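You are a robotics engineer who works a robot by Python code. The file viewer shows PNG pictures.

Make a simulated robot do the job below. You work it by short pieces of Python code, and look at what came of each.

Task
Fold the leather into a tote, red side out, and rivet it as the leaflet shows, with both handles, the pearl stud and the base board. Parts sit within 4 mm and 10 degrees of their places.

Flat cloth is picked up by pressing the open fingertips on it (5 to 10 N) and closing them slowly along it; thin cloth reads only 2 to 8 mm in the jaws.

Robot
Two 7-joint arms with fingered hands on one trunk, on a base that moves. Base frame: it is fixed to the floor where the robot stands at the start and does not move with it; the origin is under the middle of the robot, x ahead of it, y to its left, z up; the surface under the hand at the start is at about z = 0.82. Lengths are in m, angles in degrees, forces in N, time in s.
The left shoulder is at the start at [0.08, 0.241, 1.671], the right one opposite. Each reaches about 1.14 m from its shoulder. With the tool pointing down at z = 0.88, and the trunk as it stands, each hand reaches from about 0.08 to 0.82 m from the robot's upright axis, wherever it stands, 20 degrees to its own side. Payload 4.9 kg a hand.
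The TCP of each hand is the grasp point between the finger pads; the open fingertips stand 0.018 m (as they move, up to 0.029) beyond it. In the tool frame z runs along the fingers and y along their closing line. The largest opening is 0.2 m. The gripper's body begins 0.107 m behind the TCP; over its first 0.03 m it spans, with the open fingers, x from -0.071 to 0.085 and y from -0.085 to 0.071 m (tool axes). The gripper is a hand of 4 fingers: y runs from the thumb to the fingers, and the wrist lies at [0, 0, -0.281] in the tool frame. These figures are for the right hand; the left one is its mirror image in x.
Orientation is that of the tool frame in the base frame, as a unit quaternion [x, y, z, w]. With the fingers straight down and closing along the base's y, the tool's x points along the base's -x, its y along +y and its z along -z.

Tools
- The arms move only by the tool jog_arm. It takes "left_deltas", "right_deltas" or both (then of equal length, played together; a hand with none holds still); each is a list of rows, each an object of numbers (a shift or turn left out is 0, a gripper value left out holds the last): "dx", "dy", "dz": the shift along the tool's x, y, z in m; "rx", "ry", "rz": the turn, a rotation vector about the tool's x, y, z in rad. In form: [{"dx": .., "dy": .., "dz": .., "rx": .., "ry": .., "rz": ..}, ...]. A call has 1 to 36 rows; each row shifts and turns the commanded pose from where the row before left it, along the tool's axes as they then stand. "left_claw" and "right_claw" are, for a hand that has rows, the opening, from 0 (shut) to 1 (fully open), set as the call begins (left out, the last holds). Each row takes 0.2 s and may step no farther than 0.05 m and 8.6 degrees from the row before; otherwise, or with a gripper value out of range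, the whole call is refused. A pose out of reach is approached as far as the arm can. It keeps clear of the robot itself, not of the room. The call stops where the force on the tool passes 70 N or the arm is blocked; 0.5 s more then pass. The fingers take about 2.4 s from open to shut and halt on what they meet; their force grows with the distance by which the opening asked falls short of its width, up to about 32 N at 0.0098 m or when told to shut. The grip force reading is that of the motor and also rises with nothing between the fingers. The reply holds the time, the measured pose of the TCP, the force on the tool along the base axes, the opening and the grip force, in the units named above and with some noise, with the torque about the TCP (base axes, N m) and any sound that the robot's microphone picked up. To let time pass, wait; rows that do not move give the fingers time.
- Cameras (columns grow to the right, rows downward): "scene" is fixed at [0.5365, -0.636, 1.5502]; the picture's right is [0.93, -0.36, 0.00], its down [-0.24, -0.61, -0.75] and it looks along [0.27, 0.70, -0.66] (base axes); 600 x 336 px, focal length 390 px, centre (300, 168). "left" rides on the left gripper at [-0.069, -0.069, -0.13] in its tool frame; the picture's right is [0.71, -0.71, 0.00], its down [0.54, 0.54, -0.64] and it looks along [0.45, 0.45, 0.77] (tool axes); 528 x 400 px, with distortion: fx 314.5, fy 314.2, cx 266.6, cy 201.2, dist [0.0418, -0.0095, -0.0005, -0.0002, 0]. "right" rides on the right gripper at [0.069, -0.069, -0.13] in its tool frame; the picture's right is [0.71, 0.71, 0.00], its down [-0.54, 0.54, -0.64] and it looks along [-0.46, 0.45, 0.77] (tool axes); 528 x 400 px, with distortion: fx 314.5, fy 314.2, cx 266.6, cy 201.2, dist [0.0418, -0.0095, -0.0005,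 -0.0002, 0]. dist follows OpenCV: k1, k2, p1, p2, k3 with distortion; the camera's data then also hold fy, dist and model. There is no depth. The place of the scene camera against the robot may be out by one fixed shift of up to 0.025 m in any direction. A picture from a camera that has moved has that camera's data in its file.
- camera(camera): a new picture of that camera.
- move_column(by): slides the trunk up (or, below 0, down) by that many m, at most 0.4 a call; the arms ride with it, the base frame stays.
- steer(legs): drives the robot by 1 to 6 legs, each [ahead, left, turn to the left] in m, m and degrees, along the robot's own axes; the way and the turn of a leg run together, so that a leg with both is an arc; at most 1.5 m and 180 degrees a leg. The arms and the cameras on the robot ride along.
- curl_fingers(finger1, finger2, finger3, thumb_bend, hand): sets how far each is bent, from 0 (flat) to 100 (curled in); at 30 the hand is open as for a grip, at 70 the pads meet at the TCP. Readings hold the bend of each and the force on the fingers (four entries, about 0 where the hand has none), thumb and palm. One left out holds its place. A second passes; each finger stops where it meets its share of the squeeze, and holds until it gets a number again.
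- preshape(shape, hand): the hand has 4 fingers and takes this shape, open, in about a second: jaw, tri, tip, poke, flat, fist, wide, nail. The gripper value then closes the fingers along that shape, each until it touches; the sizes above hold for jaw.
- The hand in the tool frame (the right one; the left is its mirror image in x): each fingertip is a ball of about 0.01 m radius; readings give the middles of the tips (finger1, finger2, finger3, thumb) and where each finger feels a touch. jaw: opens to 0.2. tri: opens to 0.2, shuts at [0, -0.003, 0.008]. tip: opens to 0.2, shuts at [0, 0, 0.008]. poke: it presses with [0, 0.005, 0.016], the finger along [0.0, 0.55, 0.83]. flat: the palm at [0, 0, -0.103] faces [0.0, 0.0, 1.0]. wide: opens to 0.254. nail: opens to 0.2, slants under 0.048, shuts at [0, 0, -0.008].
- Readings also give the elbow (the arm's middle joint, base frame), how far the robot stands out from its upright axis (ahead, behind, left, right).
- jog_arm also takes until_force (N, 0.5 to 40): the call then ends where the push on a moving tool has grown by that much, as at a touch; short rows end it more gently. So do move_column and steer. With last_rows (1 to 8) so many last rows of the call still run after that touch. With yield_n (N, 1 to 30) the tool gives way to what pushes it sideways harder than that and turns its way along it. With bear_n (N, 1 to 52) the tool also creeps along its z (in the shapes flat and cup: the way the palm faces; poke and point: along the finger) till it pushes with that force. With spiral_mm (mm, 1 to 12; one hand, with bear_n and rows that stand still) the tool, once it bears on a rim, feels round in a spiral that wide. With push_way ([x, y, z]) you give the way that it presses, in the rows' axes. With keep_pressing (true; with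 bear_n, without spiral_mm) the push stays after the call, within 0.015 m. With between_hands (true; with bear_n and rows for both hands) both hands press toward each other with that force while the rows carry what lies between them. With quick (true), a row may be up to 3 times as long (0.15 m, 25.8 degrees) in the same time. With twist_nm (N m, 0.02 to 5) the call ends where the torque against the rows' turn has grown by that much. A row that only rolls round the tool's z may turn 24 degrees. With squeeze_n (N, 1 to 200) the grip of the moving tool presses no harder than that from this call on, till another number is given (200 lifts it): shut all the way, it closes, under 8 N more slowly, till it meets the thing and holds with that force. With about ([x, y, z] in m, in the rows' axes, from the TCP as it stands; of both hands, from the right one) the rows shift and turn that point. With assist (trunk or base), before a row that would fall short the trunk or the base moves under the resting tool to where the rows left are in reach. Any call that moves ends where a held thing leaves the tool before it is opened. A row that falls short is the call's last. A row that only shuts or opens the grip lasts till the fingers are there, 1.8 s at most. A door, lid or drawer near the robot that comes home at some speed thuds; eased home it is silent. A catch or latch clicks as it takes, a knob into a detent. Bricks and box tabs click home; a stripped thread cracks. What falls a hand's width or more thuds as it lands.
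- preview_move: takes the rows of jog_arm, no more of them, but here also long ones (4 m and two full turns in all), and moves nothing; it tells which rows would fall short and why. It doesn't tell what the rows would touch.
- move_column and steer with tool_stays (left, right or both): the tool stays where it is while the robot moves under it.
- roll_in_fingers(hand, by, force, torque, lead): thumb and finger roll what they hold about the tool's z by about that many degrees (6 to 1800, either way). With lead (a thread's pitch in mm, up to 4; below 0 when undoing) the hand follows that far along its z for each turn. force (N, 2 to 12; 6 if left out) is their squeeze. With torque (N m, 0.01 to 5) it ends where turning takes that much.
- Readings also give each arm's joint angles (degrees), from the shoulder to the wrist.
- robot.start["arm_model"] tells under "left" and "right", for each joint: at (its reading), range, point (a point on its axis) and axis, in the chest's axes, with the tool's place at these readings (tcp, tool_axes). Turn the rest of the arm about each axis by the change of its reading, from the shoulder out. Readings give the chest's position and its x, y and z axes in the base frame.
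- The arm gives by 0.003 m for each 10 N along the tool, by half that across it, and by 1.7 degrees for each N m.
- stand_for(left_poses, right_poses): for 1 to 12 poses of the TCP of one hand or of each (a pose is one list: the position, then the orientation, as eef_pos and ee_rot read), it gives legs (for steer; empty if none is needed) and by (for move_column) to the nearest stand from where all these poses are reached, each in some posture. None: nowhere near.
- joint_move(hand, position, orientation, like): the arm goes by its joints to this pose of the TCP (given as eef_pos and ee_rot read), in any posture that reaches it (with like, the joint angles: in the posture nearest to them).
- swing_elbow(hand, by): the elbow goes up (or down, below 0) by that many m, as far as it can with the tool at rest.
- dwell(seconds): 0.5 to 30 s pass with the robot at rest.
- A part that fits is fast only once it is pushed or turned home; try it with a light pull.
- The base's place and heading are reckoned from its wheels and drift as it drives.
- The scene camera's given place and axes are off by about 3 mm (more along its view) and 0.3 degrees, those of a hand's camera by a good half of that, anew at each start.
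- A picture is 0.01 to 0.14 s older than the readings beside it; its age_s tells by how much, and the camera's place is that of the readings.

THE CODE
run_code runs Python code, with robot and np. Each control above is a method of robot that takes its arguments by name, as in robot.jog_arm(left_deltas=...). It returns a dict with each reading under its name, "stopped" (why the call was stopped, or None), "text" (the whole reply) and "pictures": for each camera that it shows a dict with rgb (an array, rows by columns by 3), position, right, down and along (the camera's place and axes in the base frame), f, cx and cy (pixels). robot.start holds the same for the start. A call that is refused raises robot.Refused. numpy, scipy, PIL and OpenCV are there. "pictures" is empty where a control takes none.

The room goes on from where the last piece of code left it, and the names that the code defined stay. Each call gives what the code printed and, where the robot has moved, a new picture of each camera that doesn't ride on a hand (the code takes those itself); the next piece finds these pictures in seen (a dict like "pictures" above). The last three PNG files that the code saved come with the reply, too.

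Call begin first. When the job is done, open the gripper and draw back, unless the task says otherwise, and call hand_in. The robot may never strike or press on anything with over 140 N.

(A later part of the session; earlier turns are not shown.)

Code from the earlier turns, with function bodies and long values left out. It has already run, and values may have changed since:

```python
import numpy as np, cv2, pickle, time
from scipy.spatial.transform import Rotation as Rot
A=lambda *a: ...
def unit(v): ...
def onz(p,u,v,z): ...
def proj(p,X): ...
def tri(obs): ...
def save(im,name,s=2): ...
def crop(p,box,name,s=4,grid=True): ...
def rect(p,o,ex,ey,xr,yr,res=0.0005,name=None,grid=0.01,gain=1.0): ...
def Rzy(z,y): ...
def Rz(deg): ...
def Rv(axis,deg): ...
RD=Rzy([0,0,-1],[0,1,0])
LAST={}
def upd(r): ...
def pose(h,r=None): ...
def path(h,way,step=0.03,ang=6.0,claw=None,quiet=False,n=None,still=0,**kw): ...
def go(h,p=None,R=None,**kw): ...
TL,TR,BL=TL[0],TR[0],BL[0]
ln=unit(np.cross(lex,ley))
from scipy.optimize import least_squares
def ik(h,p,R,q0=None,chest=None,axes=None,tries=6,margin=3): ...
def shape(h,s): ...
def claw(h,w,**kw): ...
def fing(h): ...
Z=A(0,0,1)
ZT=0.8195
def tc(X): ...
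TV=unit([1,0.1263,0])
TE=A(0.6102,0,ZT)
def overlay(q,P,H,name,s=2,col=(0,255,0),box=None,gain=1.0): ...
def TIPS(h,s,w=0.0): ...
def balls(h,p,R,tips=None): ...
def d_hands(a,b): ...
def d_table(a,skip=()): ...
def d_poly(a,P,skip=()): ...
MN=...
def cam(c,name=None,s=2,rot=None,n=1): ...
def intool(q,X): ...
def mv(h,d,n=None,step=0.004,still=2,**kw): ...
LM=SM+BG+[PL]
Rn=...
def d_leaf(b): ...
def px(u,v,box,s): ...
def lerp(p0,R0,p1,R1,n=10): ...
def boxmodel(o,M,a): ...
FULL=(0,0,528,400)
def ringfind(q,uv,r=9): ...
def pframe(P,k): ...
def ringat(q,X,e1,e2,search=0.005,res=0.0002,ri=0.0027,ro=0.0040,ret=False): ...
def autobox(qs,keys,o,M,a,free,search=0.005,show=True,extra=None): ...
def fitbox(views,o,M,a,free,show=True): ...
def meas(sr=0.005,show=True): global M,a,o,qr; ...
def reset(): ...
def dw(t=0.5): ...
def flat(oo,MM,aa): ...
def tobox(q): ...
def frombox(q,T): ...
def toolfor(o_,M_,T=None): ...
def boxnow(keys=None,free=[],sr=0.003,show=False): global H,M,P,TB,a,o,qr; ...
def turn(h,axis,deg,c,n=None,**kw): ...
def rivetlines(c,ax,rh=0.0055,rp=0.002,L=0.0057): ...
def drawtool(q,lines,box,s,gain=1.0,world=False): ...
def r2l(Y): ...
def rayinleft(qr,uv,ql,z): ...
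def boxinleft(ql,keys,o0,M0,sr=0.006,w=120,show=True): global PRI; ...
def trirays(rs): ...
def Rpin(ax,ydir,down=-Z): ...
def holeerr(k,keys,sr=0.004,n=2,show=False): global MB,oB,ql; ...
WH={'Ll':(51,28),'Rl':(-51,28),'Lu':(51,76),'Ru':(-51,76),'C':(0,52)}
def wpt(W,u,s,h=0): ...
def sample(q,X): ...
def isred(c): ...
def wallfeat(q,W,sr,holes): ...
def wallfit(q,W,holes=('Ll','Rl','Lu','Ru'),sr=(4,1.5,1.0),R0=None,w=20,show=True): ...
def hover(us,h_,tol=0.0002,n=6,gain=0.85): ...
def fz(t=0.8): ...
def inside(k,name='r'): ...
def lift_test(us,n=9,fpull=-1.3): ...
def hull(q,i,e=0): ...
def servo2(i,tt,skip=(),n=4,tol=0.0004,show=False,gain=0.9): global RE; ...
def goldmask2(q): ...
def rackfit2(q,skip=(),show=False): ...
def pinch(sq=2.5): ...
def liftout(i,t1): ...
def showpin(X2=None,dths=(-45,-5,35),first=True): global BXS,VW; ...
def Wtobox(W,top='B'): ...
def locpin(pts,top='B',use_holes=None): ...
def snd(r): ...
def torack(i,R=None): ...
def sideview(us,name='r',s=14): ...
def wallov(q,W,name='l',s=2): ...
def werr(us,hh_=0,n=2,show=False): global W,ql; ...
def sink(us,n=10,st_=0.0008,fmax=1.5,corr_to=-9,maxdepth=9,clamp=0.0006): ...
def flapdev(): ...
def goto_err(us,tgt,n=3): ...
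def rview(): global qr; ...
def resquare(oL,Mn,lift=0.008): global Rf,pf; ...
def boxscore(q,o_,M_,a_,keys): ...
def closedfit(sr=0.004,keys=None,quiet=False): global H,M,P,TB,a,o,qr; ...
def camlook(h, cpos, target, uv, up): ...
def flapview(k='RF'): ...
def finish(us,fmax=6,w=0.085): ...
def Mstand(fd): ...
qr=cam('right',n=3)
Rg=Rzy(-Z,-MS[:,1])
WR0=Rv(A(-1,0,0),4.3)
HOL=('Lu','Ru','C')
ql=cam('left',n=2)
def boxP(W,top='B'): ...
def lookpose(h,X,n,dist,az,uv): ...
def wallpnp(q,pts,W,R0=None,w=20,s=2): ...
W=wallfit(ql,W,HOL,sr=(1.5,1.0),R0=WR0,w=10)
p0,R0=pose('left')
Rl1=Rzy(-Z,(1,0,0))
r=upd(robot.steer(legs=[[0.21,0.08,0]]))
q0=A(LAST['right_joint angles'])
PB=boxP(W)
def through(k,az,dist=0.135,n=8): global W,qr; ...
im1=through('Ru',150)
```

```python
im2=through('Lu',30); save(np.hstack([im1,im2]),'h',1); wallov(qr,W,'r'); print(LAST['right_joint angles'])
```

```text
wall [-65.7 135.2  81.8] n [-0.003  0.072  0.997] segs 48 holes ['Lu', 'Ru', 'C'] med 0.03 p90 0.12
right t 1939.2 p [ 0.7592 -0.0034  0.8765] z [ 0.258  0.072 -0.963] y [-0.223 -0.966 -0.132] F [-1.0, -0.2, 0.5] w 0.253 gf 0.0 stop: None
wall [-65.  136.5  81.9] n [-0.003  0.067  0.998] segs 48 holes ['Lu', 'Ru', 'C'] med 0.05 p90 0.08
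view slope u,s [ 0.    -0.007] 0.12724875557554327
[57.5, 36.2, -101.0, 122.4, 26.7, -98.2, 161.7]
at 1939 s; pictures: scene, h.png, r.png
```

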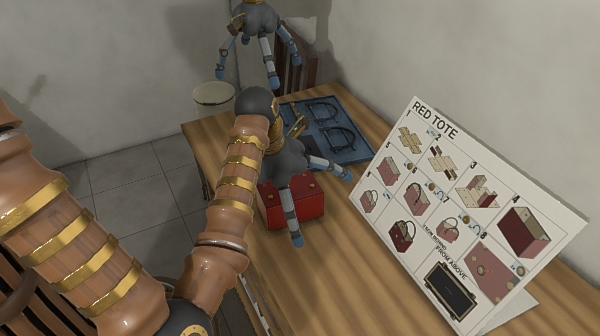

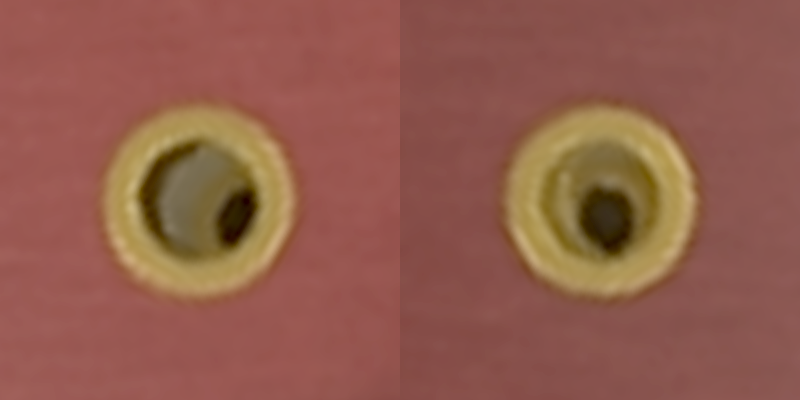

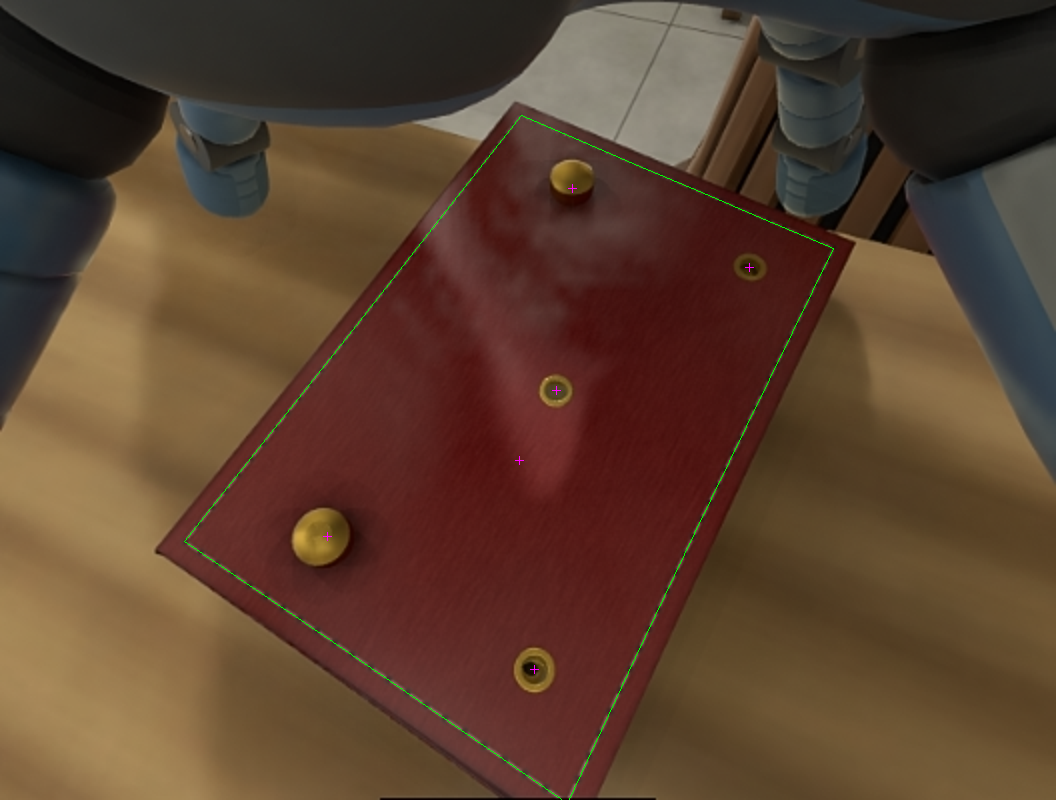

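```python
p0,R0=pose('right'); mv('right',Z*0.12,step=0.02,quiet=True); shape('right','jaw')
go('left',A(0.72,0.50,1.08),step=0.03)
q0=A(LAST['right_joint angles']); XH=A(0.985,0.216,0.838)
for cp in [A(0.90,0.16,1.0),A(0.96,0.12,1.02),A(0.86,0.24,1.0)]:
  for up in [(0,0,1)]:
    p_,R_=camlook('right',cp,XH,(264,290),A(up)); b=balls('right',p_,R_); e,q=ik('right',p_,R_,q0,tries=3); print(cp,np.round(p_,3),np.round(R_[:,2],2),e,q,d_table(b),d_poly(b,boxP(W)),d_leaf(b),d_hands(b,balls('left',*pose('left')))[0])
```

```text
left t 1944.2 p [0.7196 0.5015 1.0796] z [ 0.006 -0.006 -1.   ] y [ 1.    -0.003  0.006] F [0.4, 0.7, -0.5] w 0.1981 gf 0.1 stop: None
[0.9  0.16 1.  ] [0.945 0.187 0.846] [ 0.7   0.45 -0.56] 0.0 [ 36.  27. -86.  93.   3. -43. 163.] (-54, 'f3.tip') (23, 'palm', 'B') -71 233
[0.96 0.12 1.02] [0.973 0.161 0.863] [ 0.21  0.76 -0.61] 0.0 [ 26.  35. -61.  74.  70. -57.  79.] (-35, 'f3.tip') (58, 'palm', 'B') -131 262
[0.86 0.24 1.  ] [0.927 0.225 0.853] [ 0.86 -0.18 -0.47] 0.0 [-10.  26. -58.  77. 141.  79.  37.] (-51, 'f3.tip') (113, 'f2.1', 'F') -42 69
at 1944 s; pictures: scene
```

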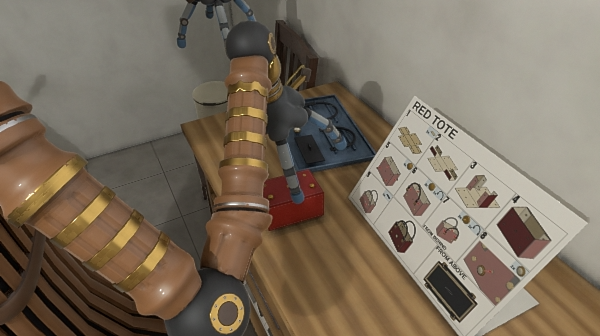

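```python
_dleaf=d_leaf
def d_leaf(b):
    B=b[0]; d=(B[:,:3]-BL)@ln; ey=unit(A(0.916,-0.005,0)-A(0.94,-0.436,0)); s=np.clip((B[:,:3]-A(0.916,-0.005,ZT))@ey,0,None)
    return round(1000*min(np.where(s>0,np.hypot(np.clip(d,0,None),s),d)-B[:,3]))
HV=[]; p0,R0=pose('right'); q=A(LAST['right_joint angles'])
specs=[(A(0.975,0.216,0.89),Rz(-45)@RD),(A(0.99,0.216,0.89),Rz(0)@RD),(A(1.0,0.20,0.89),Rz(45)@RD)]
ok=True
for p_,R_ in [(A(0.85,0.1,0.99),Rz(-110)@RD),(A(0.95,0.2,0.97),Rz(-45)@RD)]+specs:
    e,q=ik('right',p_,R_,q,tries=1); b=balls('right',p_,R_); print(e,q,d_table(b),d_poly(b,boxP(W))[0],d_leaf(b),d_hands(b,balls('left',*pose('left')))[0]); ok&=e<1
print(np.round(R0[:,1],2))
```

```text
0.0 [  21.   62.  -80.   97.   63. -102.   90.] (150, 'f2.tip') 71 68 152
0.0 [  2.  71. -82.  65.  70. -89.  16.] (130, 'f2.tip') 99 110 168
0.0 [ -5.  69. -82.  48.  69. -81.   8.] (50, 'f2.tip') 104 125 182
0.0 [ -7.  70. -84.  43.  72. -79. -40.] (50, 'f2.tip') 162 95 230
0.0 [ -6.  71. -86.  42.  74. -78. -86.] (50, 'f2.tip') 112 77 246
[-0.23 -0.97 -0.13]
at 1944 s; pictures: none, as the robot has not moved
```

```python
path('right',[(A(0.85,0.1,0.99),Rz(-110)@RD),(A(0.95,0.2,0.97),Rz(-45)@RD)],step=0.025,ang=7)
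for i,(p_,R_) in enumerate(specs):
    go('right',p_,R_,step=0.015,ang=7,still=3); HV.append(cam('right',n=4)); im=np.clip(255*(HV[-1]['rgb']/255.)**(1/1.5),0,255).astype(np.uint8); save(im,'h%d'%i,2)
```

```text
right t 1949.3 p [0.9488 0.2011 0.9726] z [ 0.002  0.004 -1.   ] y [0.706 0.708 0.004] F [-0.2, 0.3, -0.5] w 0.1997 gf 0.0 stop: None
right t 1951.2 p [0.9748 0.2192 0.889 ] z [ 0.002  0.004 -1.   ] y [0.707 0.707 0.004] F [0.0, -0.8, -0.2] w 0.1997 gf 0.0 stop: None
right t 1954.0 p [0.9903 0.212  0.8897] z [-0.    -0.006 -1.   ] y [ 0.008  1.    -0.006] F [-0.1, 0.7, 0.2] w 0.1997 gf 0.0 stop: None
right t 1956.1 p [1.0026 0.1992 0.8894] z [-0.004 -0.002 -1.   ] y [-0.707  0.707  0.002] F [0.6, -0.7, -0.4] w 0.1997 gf 0.0 stop: None
at 1956 s; pictures: scene, h0.png, h1.png, h2.png
```

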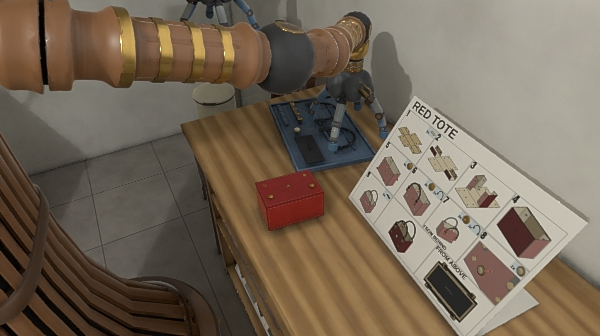

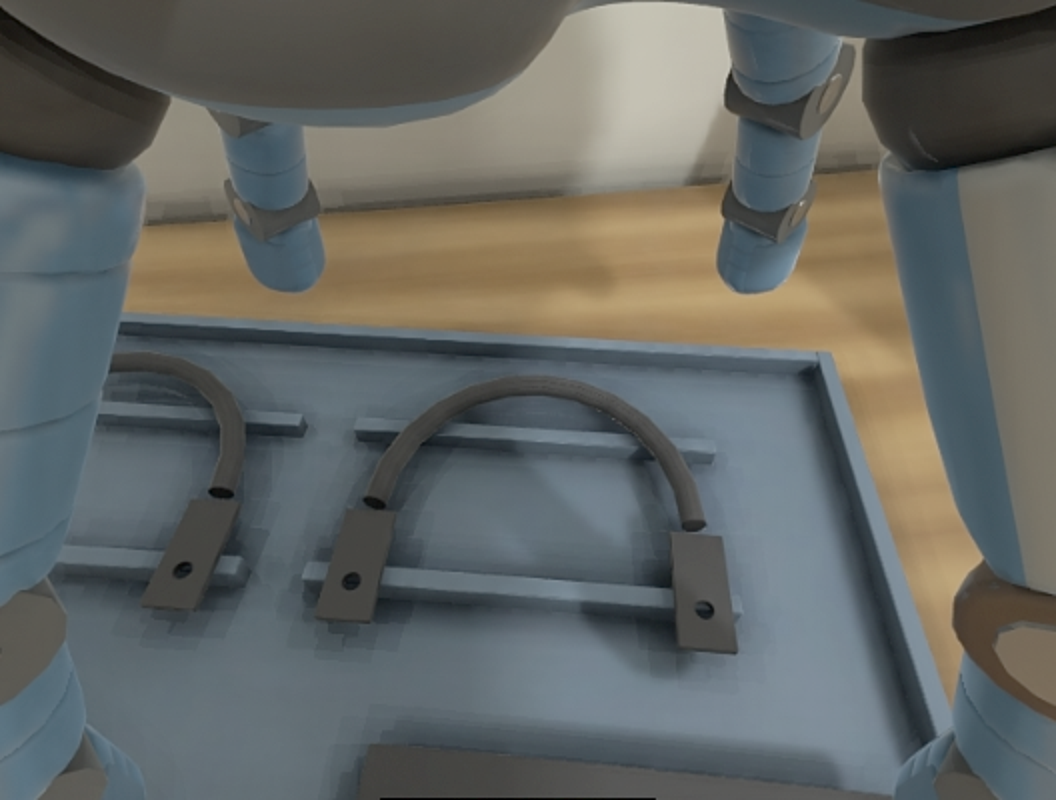

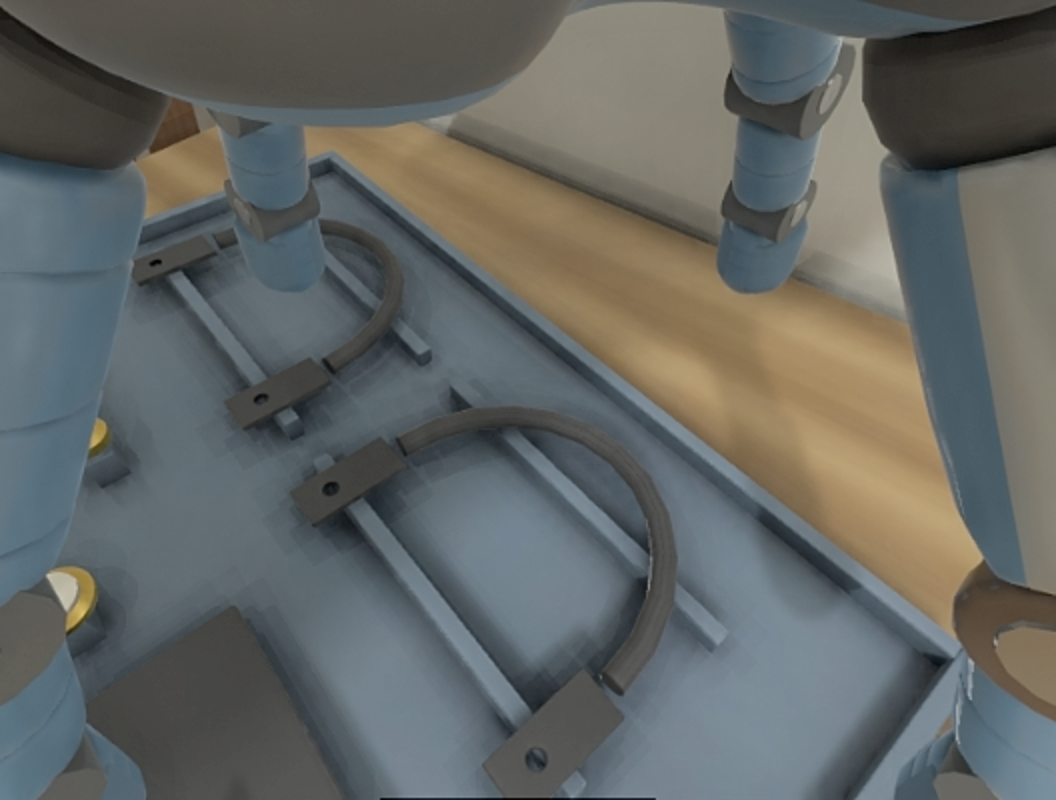

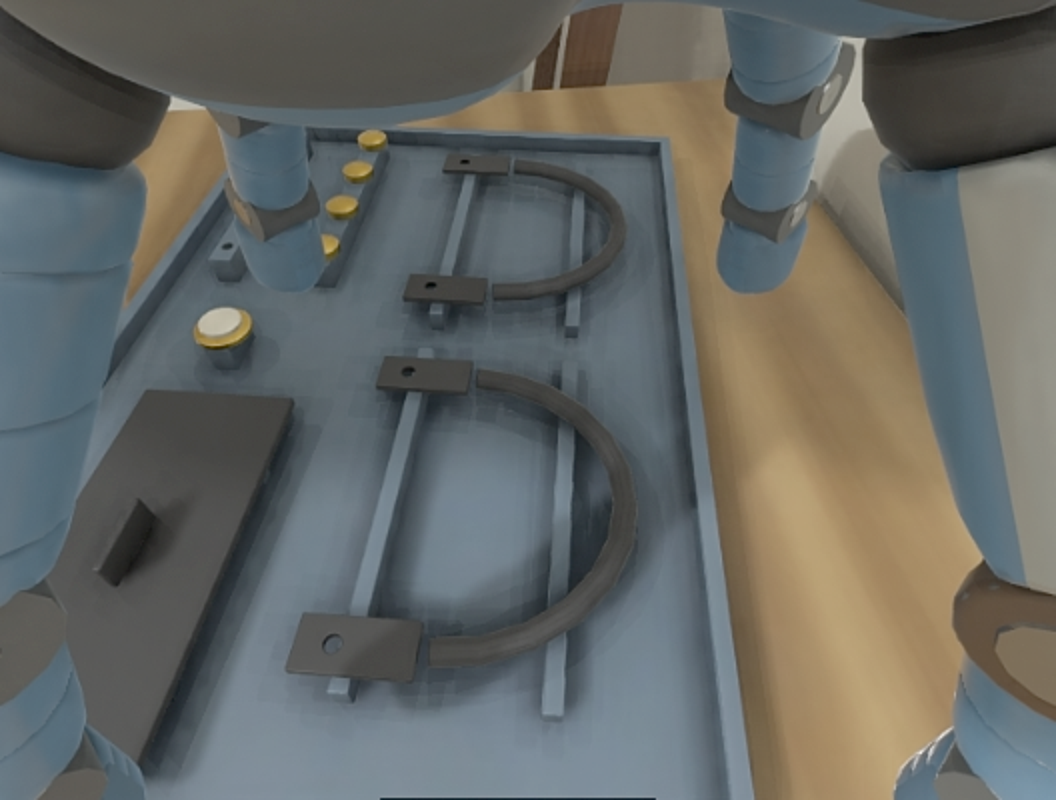

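```python
def T3(*pts):
    X,r=tri([(HV[i],*px(*p,FULL,2)) for i,p in enumerate(pts) if p is not None]); return X,np.abs(r).max()
pts={'hA':((704,609),(536,759),(332,644)),'hB':((351,581),(331,489),(408,371)),'hC':((182,569),(261,398),(430,285)),'hD':(None,(155,263),(465,161)),
'tA_out_top':((722,537),(624,716),(414,679)),'tA_in_top':((671,533),(584,670),(422,620)),'tA_in_bot':((679,649),(484,762),(303,614)),'tB_out_top':((347,509),(382,437),(473,362)),'tB_in_bot':((371,620),(313,522),(376,387)),
'tubeA_end':((694,524),(614,685),(431,652)),'tubeB_end':((374,502),(402,444),(478,378)),'rail2A':((715,450),(719,633),(552,708)),'rail1B':((303,569),(320,458),(426,351))}
HP={}
for k,v in pts.items(): HP[k],r=T3(*v); print(k,HP[k],r)
print(np.linalg.norm(HP['hA']-HP['hB']),np.linalg.norm(HP['hC']-HP['hD']))
hu=unit((HP['hB']-HP['hA'])*[1,1,0]); hs=np.cross(hu,Z)
ims=[rect(q,HP[k],hs,hu,(-0.016,0.034),(-0.014,0.014),0.0001,gain=1.7) for k in ['hA','hB'] for q in HV]
save(np.vstack([np.hstack(ims[:3]),np.hstack(ims[3:])]),'h',1)
rect(HV[2],HP['hA'],hs,hu,(-0.03,0.12),(-0.025,0.13),0.0002,name='h2',gain=1.5);
```

```text
hA [0.9491 0.1664 0.8394] 3.0
hB [0.958  0.267  0.8397] 2.7
hC [0.9621 0.3158 0.8408] 2.5
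hD [0.9709 0.4186 0.8381] 0.1
tA_out_top [0.972  0.1569 0.8387] 2.0
tA_in_top [0.9729 0.172  0.8395] 2.1
tA_in_bot [0.9391 0.1751 0.8384] 2.5
tB_out_top [0.9824 0.2726 0.8386] 2.2
tB_in_bot [0.9469 0.2599 0.8396] 2.4
tubeA_end [0.9762 0.1639 0.8384] 2.6
tubeB_end [0.9849 0.2645 0.8389] 1.9
rail2A [1.0087 0.1508 0.8338] 1.9
rail1B [0.9632 0.2825 0.8356] 3.5
0.10091654976797598 0.10316808701120661
at 1956 s; pictures: h.png, h2.png
```

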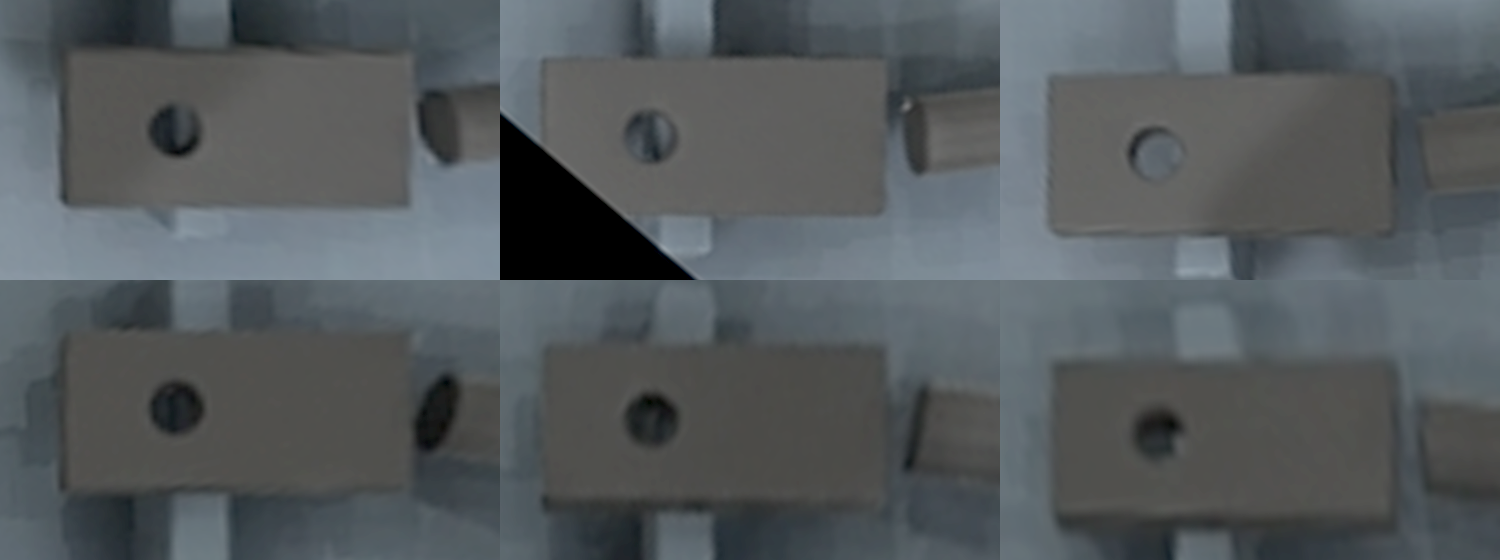

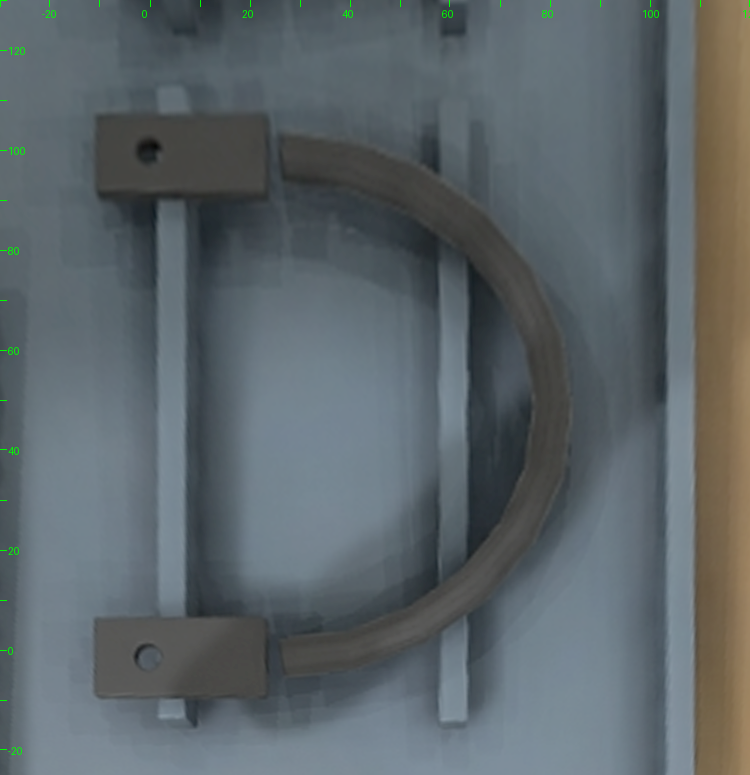

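```python
def viewpose(h,X,az,el,dist,roll,uv=(264,200)):
    d=A(np.cos(np.radians(az))*np.cos(np.radians(el)),np.sin(np.radians(az))*np.cos(np.radians(el)),np.sin(np.radians(el)))
    up=Rv(d,roll)@unit(Z-d*d[2]); return camlook(h,X+d*dist,X,uv,up)
def occl(cp,X,b,r0=0.004):
    d=X-cp; L=np.linalg.norm(d); d=d/L; B=b[0]; t=np.clip((B[:,:3]-cp)@d,0,L); dd=np.linalg.norm(B[:,:3]-cp-t[:,None]*d,axis=1)-B[:,3]
    dd[[n=='cam' for n in b[1]]]=9; return round(dd.min()*1000)
hu2=unit((HP['hD']-HP['hC'])*[1,1,0]); hs2=np.cross(hu2,Z); print(hu2,hs2)
Rh=Rzy(-Z,-hu2); qL=A(LAST['left_joint angles'])
for nm,p_,R_ in [('pinchD',HP['hD']+hs2*0.037+Z*0.008,Rh),('rivD',HP['hD']+Z*0.016,Rn),('rivC',HP['hC']+Z*0.016,Rn),('rivB',HP['hB']+Z*0.016,Rn),('rivA',HP['hA']+Z*0.016,Rn),('rack4',LM[4],Rn)]:
    e,q=ik('left',p_,R_,qL,tries=1); print(nm,e,q,d_poly(balls('left',p_,R_,TIPS('left','nail',0.015)),boxP(W)))
shape('right','fist'); fing('right'); TF=np.array(LAST['right_fingertips'])
def searchviews(X,bl,azs,el=28,dists=(0.22,0.25,0.28,0.31),q0=None,extra=None):
    q0=A(LAST['right_joint angles']) if q0 is None else q0; out=[]
    for az in azs:
        for dist in dists:
            c=[]
            for roll in range(0,360,30):
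                p_,R_=viewpose('right',X,az,el,dist,roll,(264,335)); b=balls('right',p_,R_,TF)
                m=(d_table(b)[0]-15,d_poly(b,boxP(W))[0],d_leaf(b),d_hands(b,bl)[0])
                if min(m)<18: continue
                e,q=ik('right',p_,R_,q0,tries=1,margin=6)
                if e<1: c.append((min(m),roll,m,q,p_,R_))
            if c:
                for x in sorted(c,key=lambda x:-x[0])[:2]: print(az,dist,x[1],x[2],x[3],np.round(x[5][:,2],2),'occl',occl(x[4]+x[5]@MN['right'][0],X,bl),occl(x[4]+x[5]@MN['right'][0],X,balls('right',x[4],x[5],TF)))
                break
X=HP['hD']; searchviews(X,balls('left',X+Z*0.016,Rn,TIPS('left','nail',0.015)),[180,195,210,225,240,255,270])
```

```text
[ 0.0852  0.9964 -0.    ] [ 0.9964 -0.0852  0.    ]
pinchD 0.0 [ 41.  71. -99.  64.  76. -74. -67.] (332, 'f2.0', 'B')
rivD 0.0 [  47.   70. -100.   76.   70.  -76.   -4.] (251, 'f1.tip', 'L')
rivC 0.0 [ 40.  67. -97.  79.  66. -80.   6.] (149, 'f1.tip', 'L')
rivB 0.0 [ 36.  67. -97.  79.  66. -80.  10.] (102, 'f1.tip', 'L')
rivA 0.0 [ 27.  66. -95.  78.  65. -81.  17.] (24, 'f1.tip', 'L')
rack4 0.0 [ 55.  65. -99.  85.  64. -80.  -2.] (266, 'f1.tip', 'L')
right fist w 0.0 gf 0.1 bend [84.0, 75.0, 81.0, 100.0] tips [[-0.007, 0.0047, -0.023], [-0.009, 0.0021, -0.0037], [0.0067, -0.0095, -0.014], [0.0006, 0.0128, -0.0413]] ff [0.0, 0.1, 0.1, 0.0, 0.0, 0.0]
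180 0.31 270 (41, 356, 471, 45) [ -56.   69. -113.   23.   40.  -84.  -25.] [ 0.84 -0.28 -0.46] occl 6 21
180 0.31 90 (43, 214, 334, 30) [ -9.  19. -60.  93. -36. -64. 113.] [ 0.85  0.28 -0.44] occl 6 21
195 0.31 270 (41, 285, 419, 31) [ -33.   71. -114.   66.   23.  -91.  -20.] [ 0.89 -0.06 -0.46] occl 10 21
195 0.31 240 (71, 285, 407, 24) [ -28.   76. -113.   71.   32.  -87.    5.] [ 0.81 -0.03 -0.58] occl 10 21
210 0.28 270 (27, 229, 343, 18) [ -19.   70. -117.   79.   10.  -82.  -26.] [ 0.87  0.18 -0.46] occl 13 21
225 0.28 270 (27, 180, 279, 38) [  -3.   65. -115.   91.   -5.  -70.  -39.] [ 0.8   0.4  -0.46] occl 5 21
240 0.28 90 (29, 96, 55, 41) [  7.  32. -43.  68.  76. -53. -11.] [ 0.18  0.88 -0.44] occl 4 21
240 0.28 120 (58, 148, 98, 23) [ 14.  44. -66.  72.  75. -47. -20.] [ 0.18  0.8  -0.57] occl 4 21
255 0.28 120 (58, 142, 36, 26) [  4.  54. -64.  49. 100. -57. -50.] [-0.04  0.82 -0.57] occl 13 21
270 0.31 210 (94, 164, 115, 28) [  18.   56.  -81.   79.   76.  -47. -111.] [ 0.13  0.73 -0.67] occl 10 21
270 0.31 240 (71, 124, 116, 21) [  25.   57.  -94.   87.   70.  -31. -130.] [ 0.24  0.78 -0.58] occl 10 21
at 1958 s; pictures: scene
```

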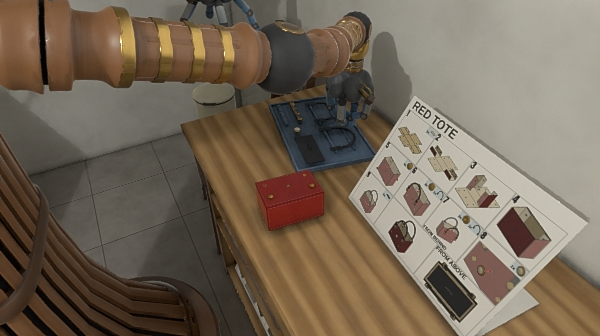

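```python
def safeway(h,way,tips=None,other=None,n=6,show=True):
    p0,R0=pose(h); q=A(LAST[h+'_joint angles']); oh='left' if h=='right' else 'right'; bo=other or balls(oh,*pose(oh)); m=[]
    for p1,R1 in way:
        for p_,R_ in lerp(p0,R0,p1,R1,n)[1:]:
            e,q=ik(h,p_,R_,q,tries=1); b=balls(h,p_,R_,tips); m.append((e,d_table(b)[0],d_poly(b,BAGP())[0],d_leaf(b),d_hands(b,bo)[0]))
        p0,R0=p1,R1
    m=np.array(m); r=(m[:,0].max(),)+tuple(m[:,1:].min(0))
    if show: print('ik,table,bag,leaf,hands',np.round(r),q)
    return r
TOP='B'
def BAGP(): return boxP(W,TOP)
X=HP['hD']; V1=viewpose('right',X,245,28,0.29,115,(264,335))
p0,R0=pose('right'); way=[(p0+Z*0.08,R0),(V1[0]+Z*0.04,V1[1]),V1]; r=safeway('right',way)
if r[0]<1 and min(r[1:])>20:
    path('right',way,step=0.025,ang=6,still=2); print(LAST['right_joint angles'])
    shape('left','tip'); claw('left',0.13)
    XG=HP['hD']+hs2*0.038-hu2*0.002; XG[2]=0.838
    p0,R0=pose('left'); way=[(A(0.85,0.45,1.03),lerp(p0,R0,p0,Rh,2)[1][1]),(XG+Z*0.10,Rh),(XG+Z*0.035,Rh)]; r=safeway('left',way)
    if r[0]<1 and r[4]>20:
        path('left',way,step=0.02,ang=6,still=3); ql=cam('left','l',2,n=3); qr=cam('right','r',2,n=3)
```

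```text
ik,table,bag,leaf,hands [  0.  74. 137.  65. 198.] [ 14.  47. -68.  67.  87. -49. -27.]
right t 1963.0 p [0.9702 0.2979 0.9255] z [ 0.098  0.834 -0.544] y [0.532 0.418 0.736] F [0.5, -1.2, 1.2] w 0.0 gf 0.0 stop: None
[14.3, 47.3, -68.8, 68.3, 86.9, -48.2, -26.8]
ik,table,bag,leaf,hands [  0.  34. 326. 338.  42.] [ 41.  72. -98.  66.  77. -76. -66.]
left t 1973.1 p [1.0107 0.4088 0.874 ] z [-0.004  0.002 -1.   ] y [-0.088 -0.996 -0.002] F [-0.1, 2.0, -0.5] w 0.026 gf 0.0 stop: None
at 1973 s; pictures: scene, l.png, r.png
```

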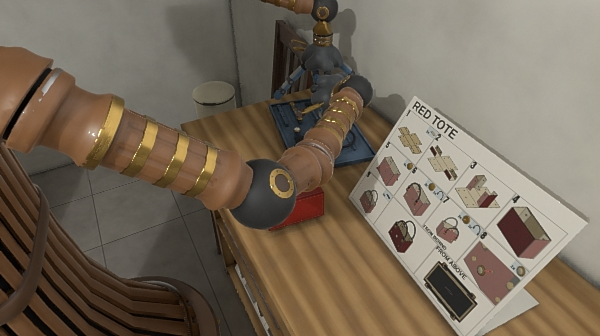

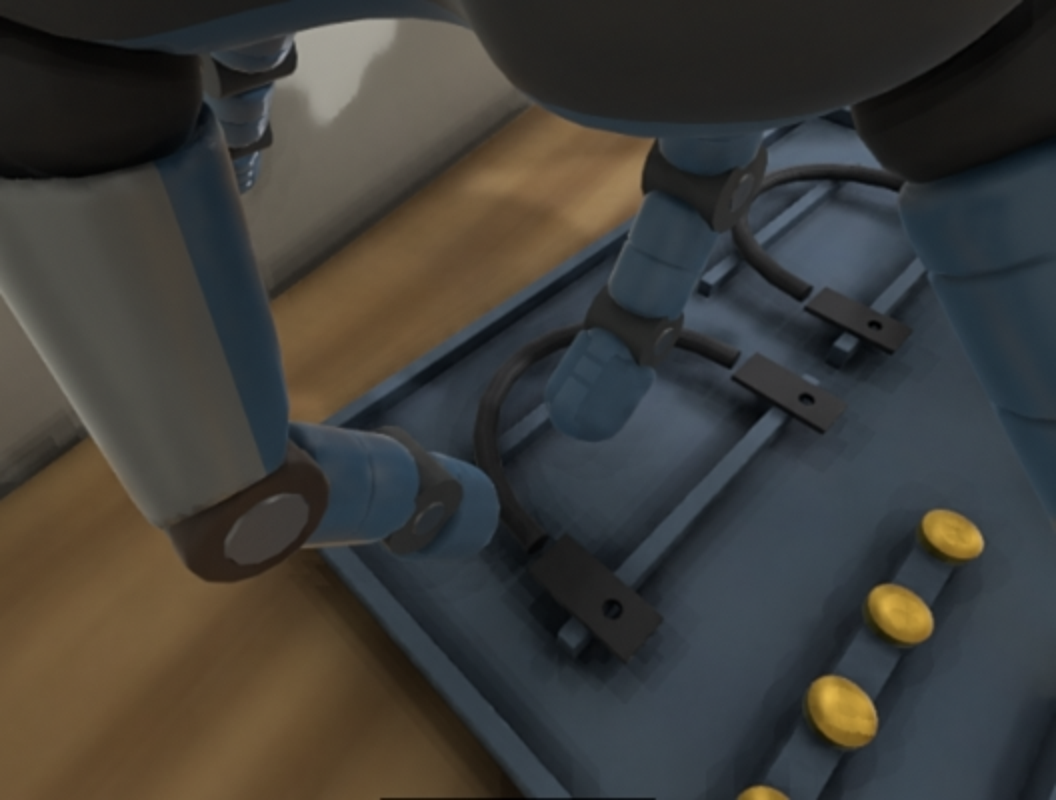

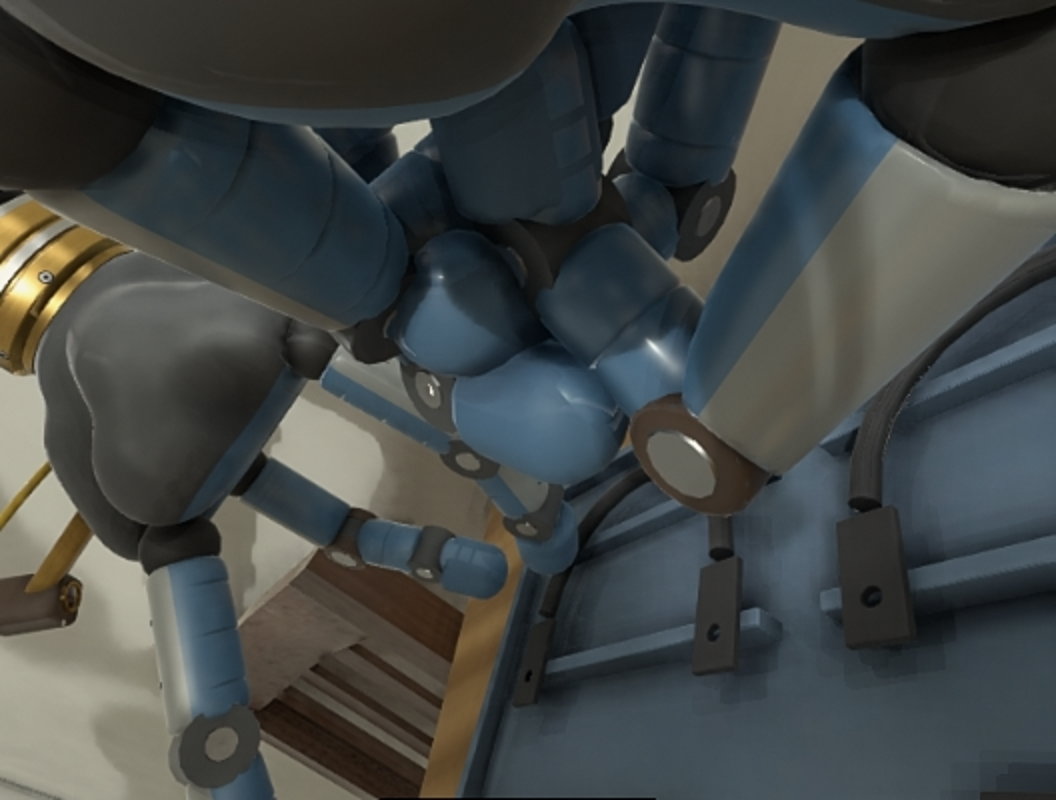

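```python
def hmodel(Hd):
    P_={k:[wpt(Hd,u0+du,s_) for du,s_ in [(-8,-11),(8,-11),(8,24),(-8,24)]] for k,u0 in [('L',51),('R',-51)]}
    t=np.linspace(0,np.pi,15); arc=[wpt(Hd,51*np.cos(x),27+53*np.sin(x),-1) for x in t]; P_['arc']=arc+arc[-2:0:-1]
    return P_,{'L':wpt(Hd,51,0),'R':wpt(Hd,-51,0)}
def hpnp(views,Hd,R0=None,w=(60,60,0),s=2):
    R0=Hd[1] if R0 is None else R0
    def mk(y): return Hd[0]+y[:3],Rot.from_rotvec(y[3:]).as_matrix()@Hd[1]
    f=lambda y: np.r_[np.concatenate([proj(q,wpt(mk(y),*k))-px(*uv,FULL,s) for q,pts in views for k,uv in pts.items()]),Rot.from_matrix(R0.T@mk(y)[1]).as_rotvec()*w]
    r=least_squares(f,np.zeros(6),x_scale=[.001]*3+[.01]*3); Hn=mk(r.x); print('res',np.round(r.fun[:-3],1),'o',Hn[0],'s',np.round(Hn[1][:,1],3),'n',np.round(Hn[1][:,2],3)); return Hn
Hd=((HP['hC']+HP['hD'])/2,np.stack([-hu2,hs2,Z],1))
Hd=hpnp([(ql,{(-51,0):(612,608),(51,0):(807,398),(-43,-11):(664,617),(-43,24):(567,533),(59,24):(754,353),(59,-11):(846,400)})],Hd,w=(300,300,0))
overlay(ql,*hmodel(Hd),'l',2,gain=1.5)
print('leg in tool',intool(ql,wpt(Hd,-49.9,38,-1))*1000, 'head tops',intool(ql,LM[5])*1000); fing('left')
```

```text
res [ 0.5  0.4 -1.2  0.2  0.5 -0.2 -0.6 -0.7  0.2 -1.2  0.5  1.5] o [0.9679 0.3688 0.8355] s [ 0.997 -0.082 -0.001] n [0.001 0.001 1.   ]
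leg in tool [-1.4676 -6.2573 38.2803] head tops [-94.2222   9.9681  31.7785]
left tip w 0.026 gf 0.0 bend [0.0, 65.0, 0.0, 65.0] tips [[-0.1458, 0.0004, -0.0132], [0.0004, 0.0214, 0.008], [0.1452, 0.0, -0.0132], [-0.0004, -0.0229, 0.0077]] ff [0.0, 0.1, 0.0, 0.0, 0.0, 0.0]
at 1973 s; pictures: l.png
```

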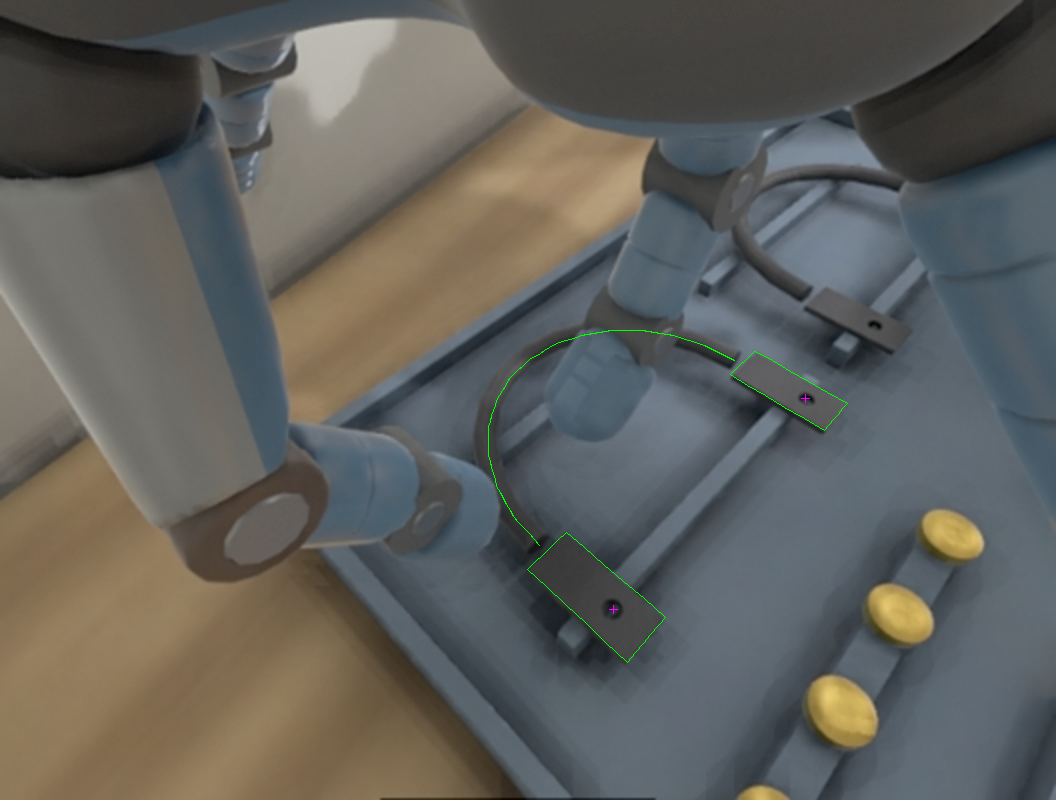

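```python
for q,uv in [(HV[0],(200,221)),(HV[0],(850,171)),(HV[1],(500,160)),(HV[1],(880,312)),(ql,(300,290)),(ql,(520,106))]: X=onz(q,*px(*uv,FULL,2),ZT); print(X,tc(X))
b=balls('left',*pose('left')); v=(b[0][:,:3]-TE)@TV+b[0][:,3]; print(v.max(),b[1][v.argmax()]); print(fz(1.5))
```

```text
[1.1683 0.3856 0.8195] [312.6 602.    0. ]
[1.2128 0.03   0.8195] [-45.7 601.6   0. ]
[1.161  0.3973 0.8195] [325.1 596.2   0. ]
[1.1904 0.1808 0.8195] [106.6 598.3   0. ]
[1.159  0.3837 0.8195] [311.9 592.6   0. ]
[1.1936 0.1932 0.8195] [118.6 603.1   0. ]
0.6020125754385105 f3.tip
[-0.4  0.  -0.4]
at 1975 s; pictures: scene
```

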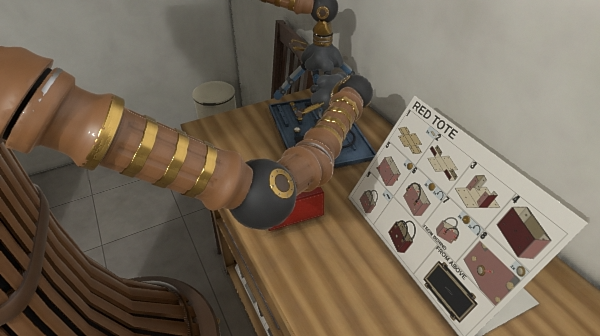

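```python
def d_wall(b): return round(1000*(0.600-((b[0][:,:3]-TE)@TV+b[0][:,3]).max()))
SG=37; UG=-51*np.sqrt(1-((SG-27)/53)**2); ag=np.radians(10.5)
def legpose(Hd,h=0):
    y=Hd[1][:,0]*np.cos(ag)-Hd[1][:,1]*np.sin(ag); return wpt(Hd,UG,SG,-1+8+h),Rzy(-Z,y)
p_,R_=legpose(Hd,14); print(d_wall(balls('left',p_,R_))); go('left',p_,R_,step=0.005,ang=3,still=3); ql=cam('left',n=3)
overlay(ql,*hmodel(Hd),'l',2,gain=1.5); qr=cam('right',n=3); overlay(qr,*hmodel(Hd),'r',2,gain=1.5)
```

```text
7
left t 1976.5 p [1.0079 0.4169 0.8555] z [ 0.003  0.004 -1.   ] y [-0.26  -0.966 -0.004] F [-0.4, 0.7, -0.8] w 0.026 gf 0.0 stop: None
at 1977 s; pictures: scene, l.png, r.png
```

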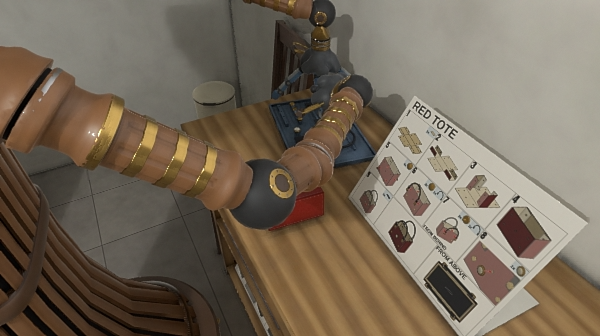

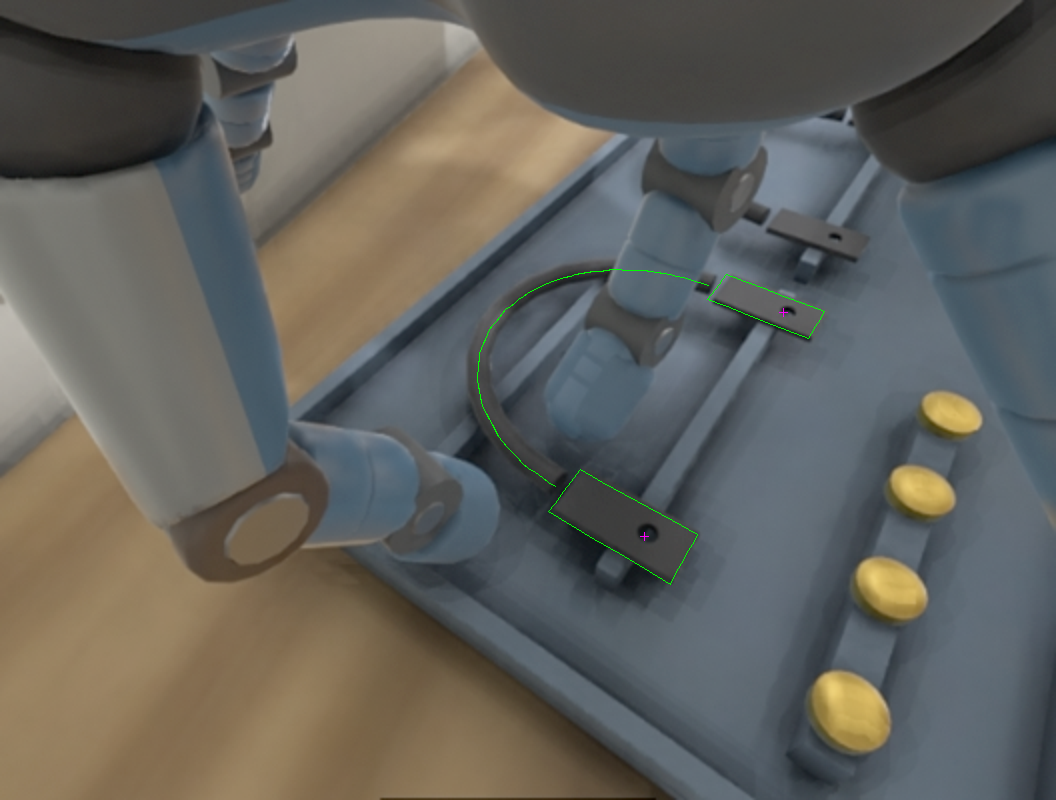

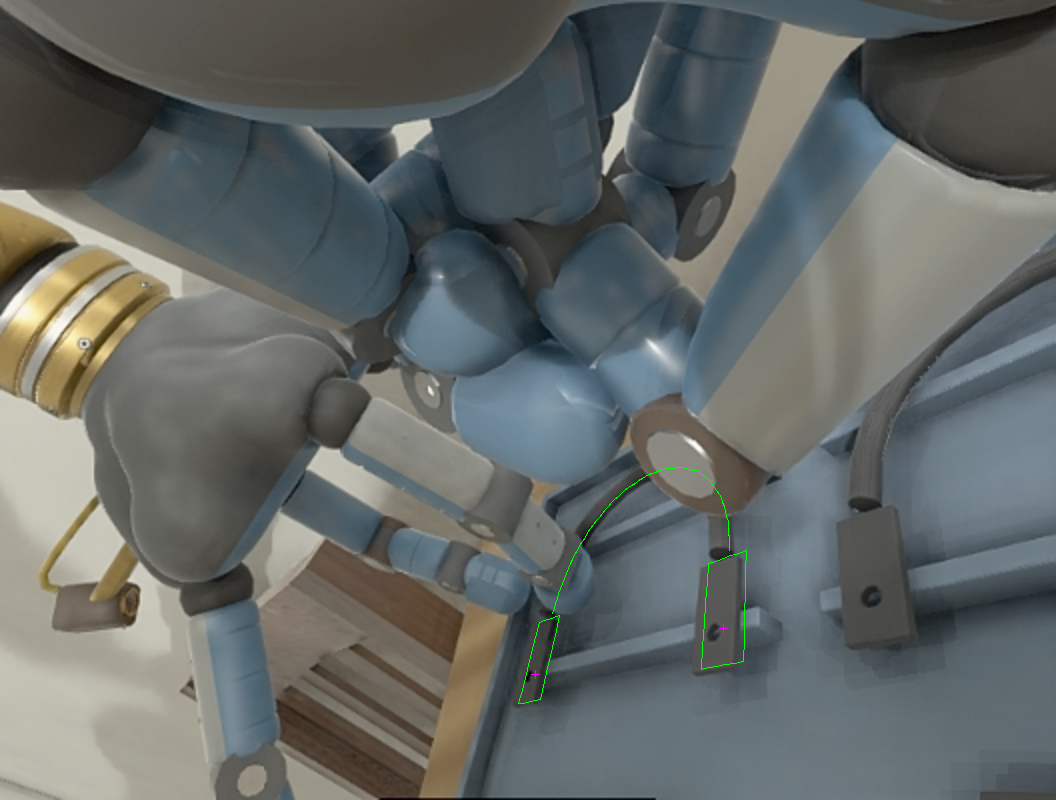

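```python
Hd=hpnp([(ql,{(-51,0):(648,533),(51,0):(788,311),(-43,-11):(698,533),(-43,24):(581,469),(59,24):(728,274),(59,-11):(826,309)})],Hd,w=(300,300,0))
d=intool(ql,wpt(Hd,UG,SG,-1))-A(0,0,0.008); print(d*1000)
mv('left',ql['tR']@(d*[1,1,0]),quiet=True); mv('left',-Z*(d[2]-0.0005),step=0.002,until_force=3); fing('left')
q1=cam('left',n=2); pinch(2.5); q2=cam('left',n=2)
mv('left',Z*0.005,step=0.001,quiet=True); q3=cam('left',n=2); dw(10); q4=cam('left',n=2); fing('left')
g=lambda q:np.clip(255*(q['rgb'][100:320,200:460]/255.)**(1/1.6),0,255).astype(np.uint8)
save(np.vstack([np.hstack([g(q1),g(q2)]),np.hstack([g(q3),g(q4)])]),'l',2.5); qr=cam('right',n=3); crop(qr,(200,220,420,380),'r',4)
```

```text
res [-0.9  0.5 -0.9 -0.   0.7 -0.   0.5 -0.6  0.2 -0.4  0.3  0.5] o [0.9674 0.3683 0.8358] s [ 0.996 -0.085 -0.001] n [0.001 0.001 1.   ]
[ 0.2023  1.248  12.0019]
left t 1979.5 p [1.0086 0.4158 0.8448] z [ 0.002  0.002 -1.   ] y [-0.26  -0.966 -0.002] F [-0.4, 0.2, 0.9] w 0.0269 gf 0.0 stop: stopped in row 7 (left hand): the force on the tool changed by as much as was asked; the commanded pose now lies on the row's line, as far along as the tool got
left tip w 0.0269 gf 0.0 bend [0.0, 65.0, 0.0, 64.0] tips [[-0.1458, 0.0004, -0.0132], [0.0004, 0.0214, 0.008], [0.1452, 0.0, -0.0132], [-0.0004, -0.0229, 0.0077]] ff [0.0, 0.5, 0.0, 0.0, 0.7, 0.0]
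left tip w 0.0061 gf 2.7 bend [12.0, 69.0, 13.0, 69.0] tips [[-0.1357, 0.0, -0.0057], [0.0003, 0.0124, 0.0078], [0.1349, -0.0008, -0.0041], [0.0001, -0.0121, 0.0081]] ff [0.0, 2.4, 0.0, 0.0, 3.1, 0.1]
left tip w 0.0059 gf 3.2 bend [14.0, 69.0, 13.0, 69.0] tips [[-0.1339, -0.0002, -0.0039], [0.0003, 0.0124, 0.0078], [0.1349, -0.0008, -0.0041], [0.0001, -0.0121, 0.0081]] ff [0.0, 2.1, 0.1, 0.0, 2.1, 0.1]
at 1994 s; pictures: scene, l.png, r.png
```

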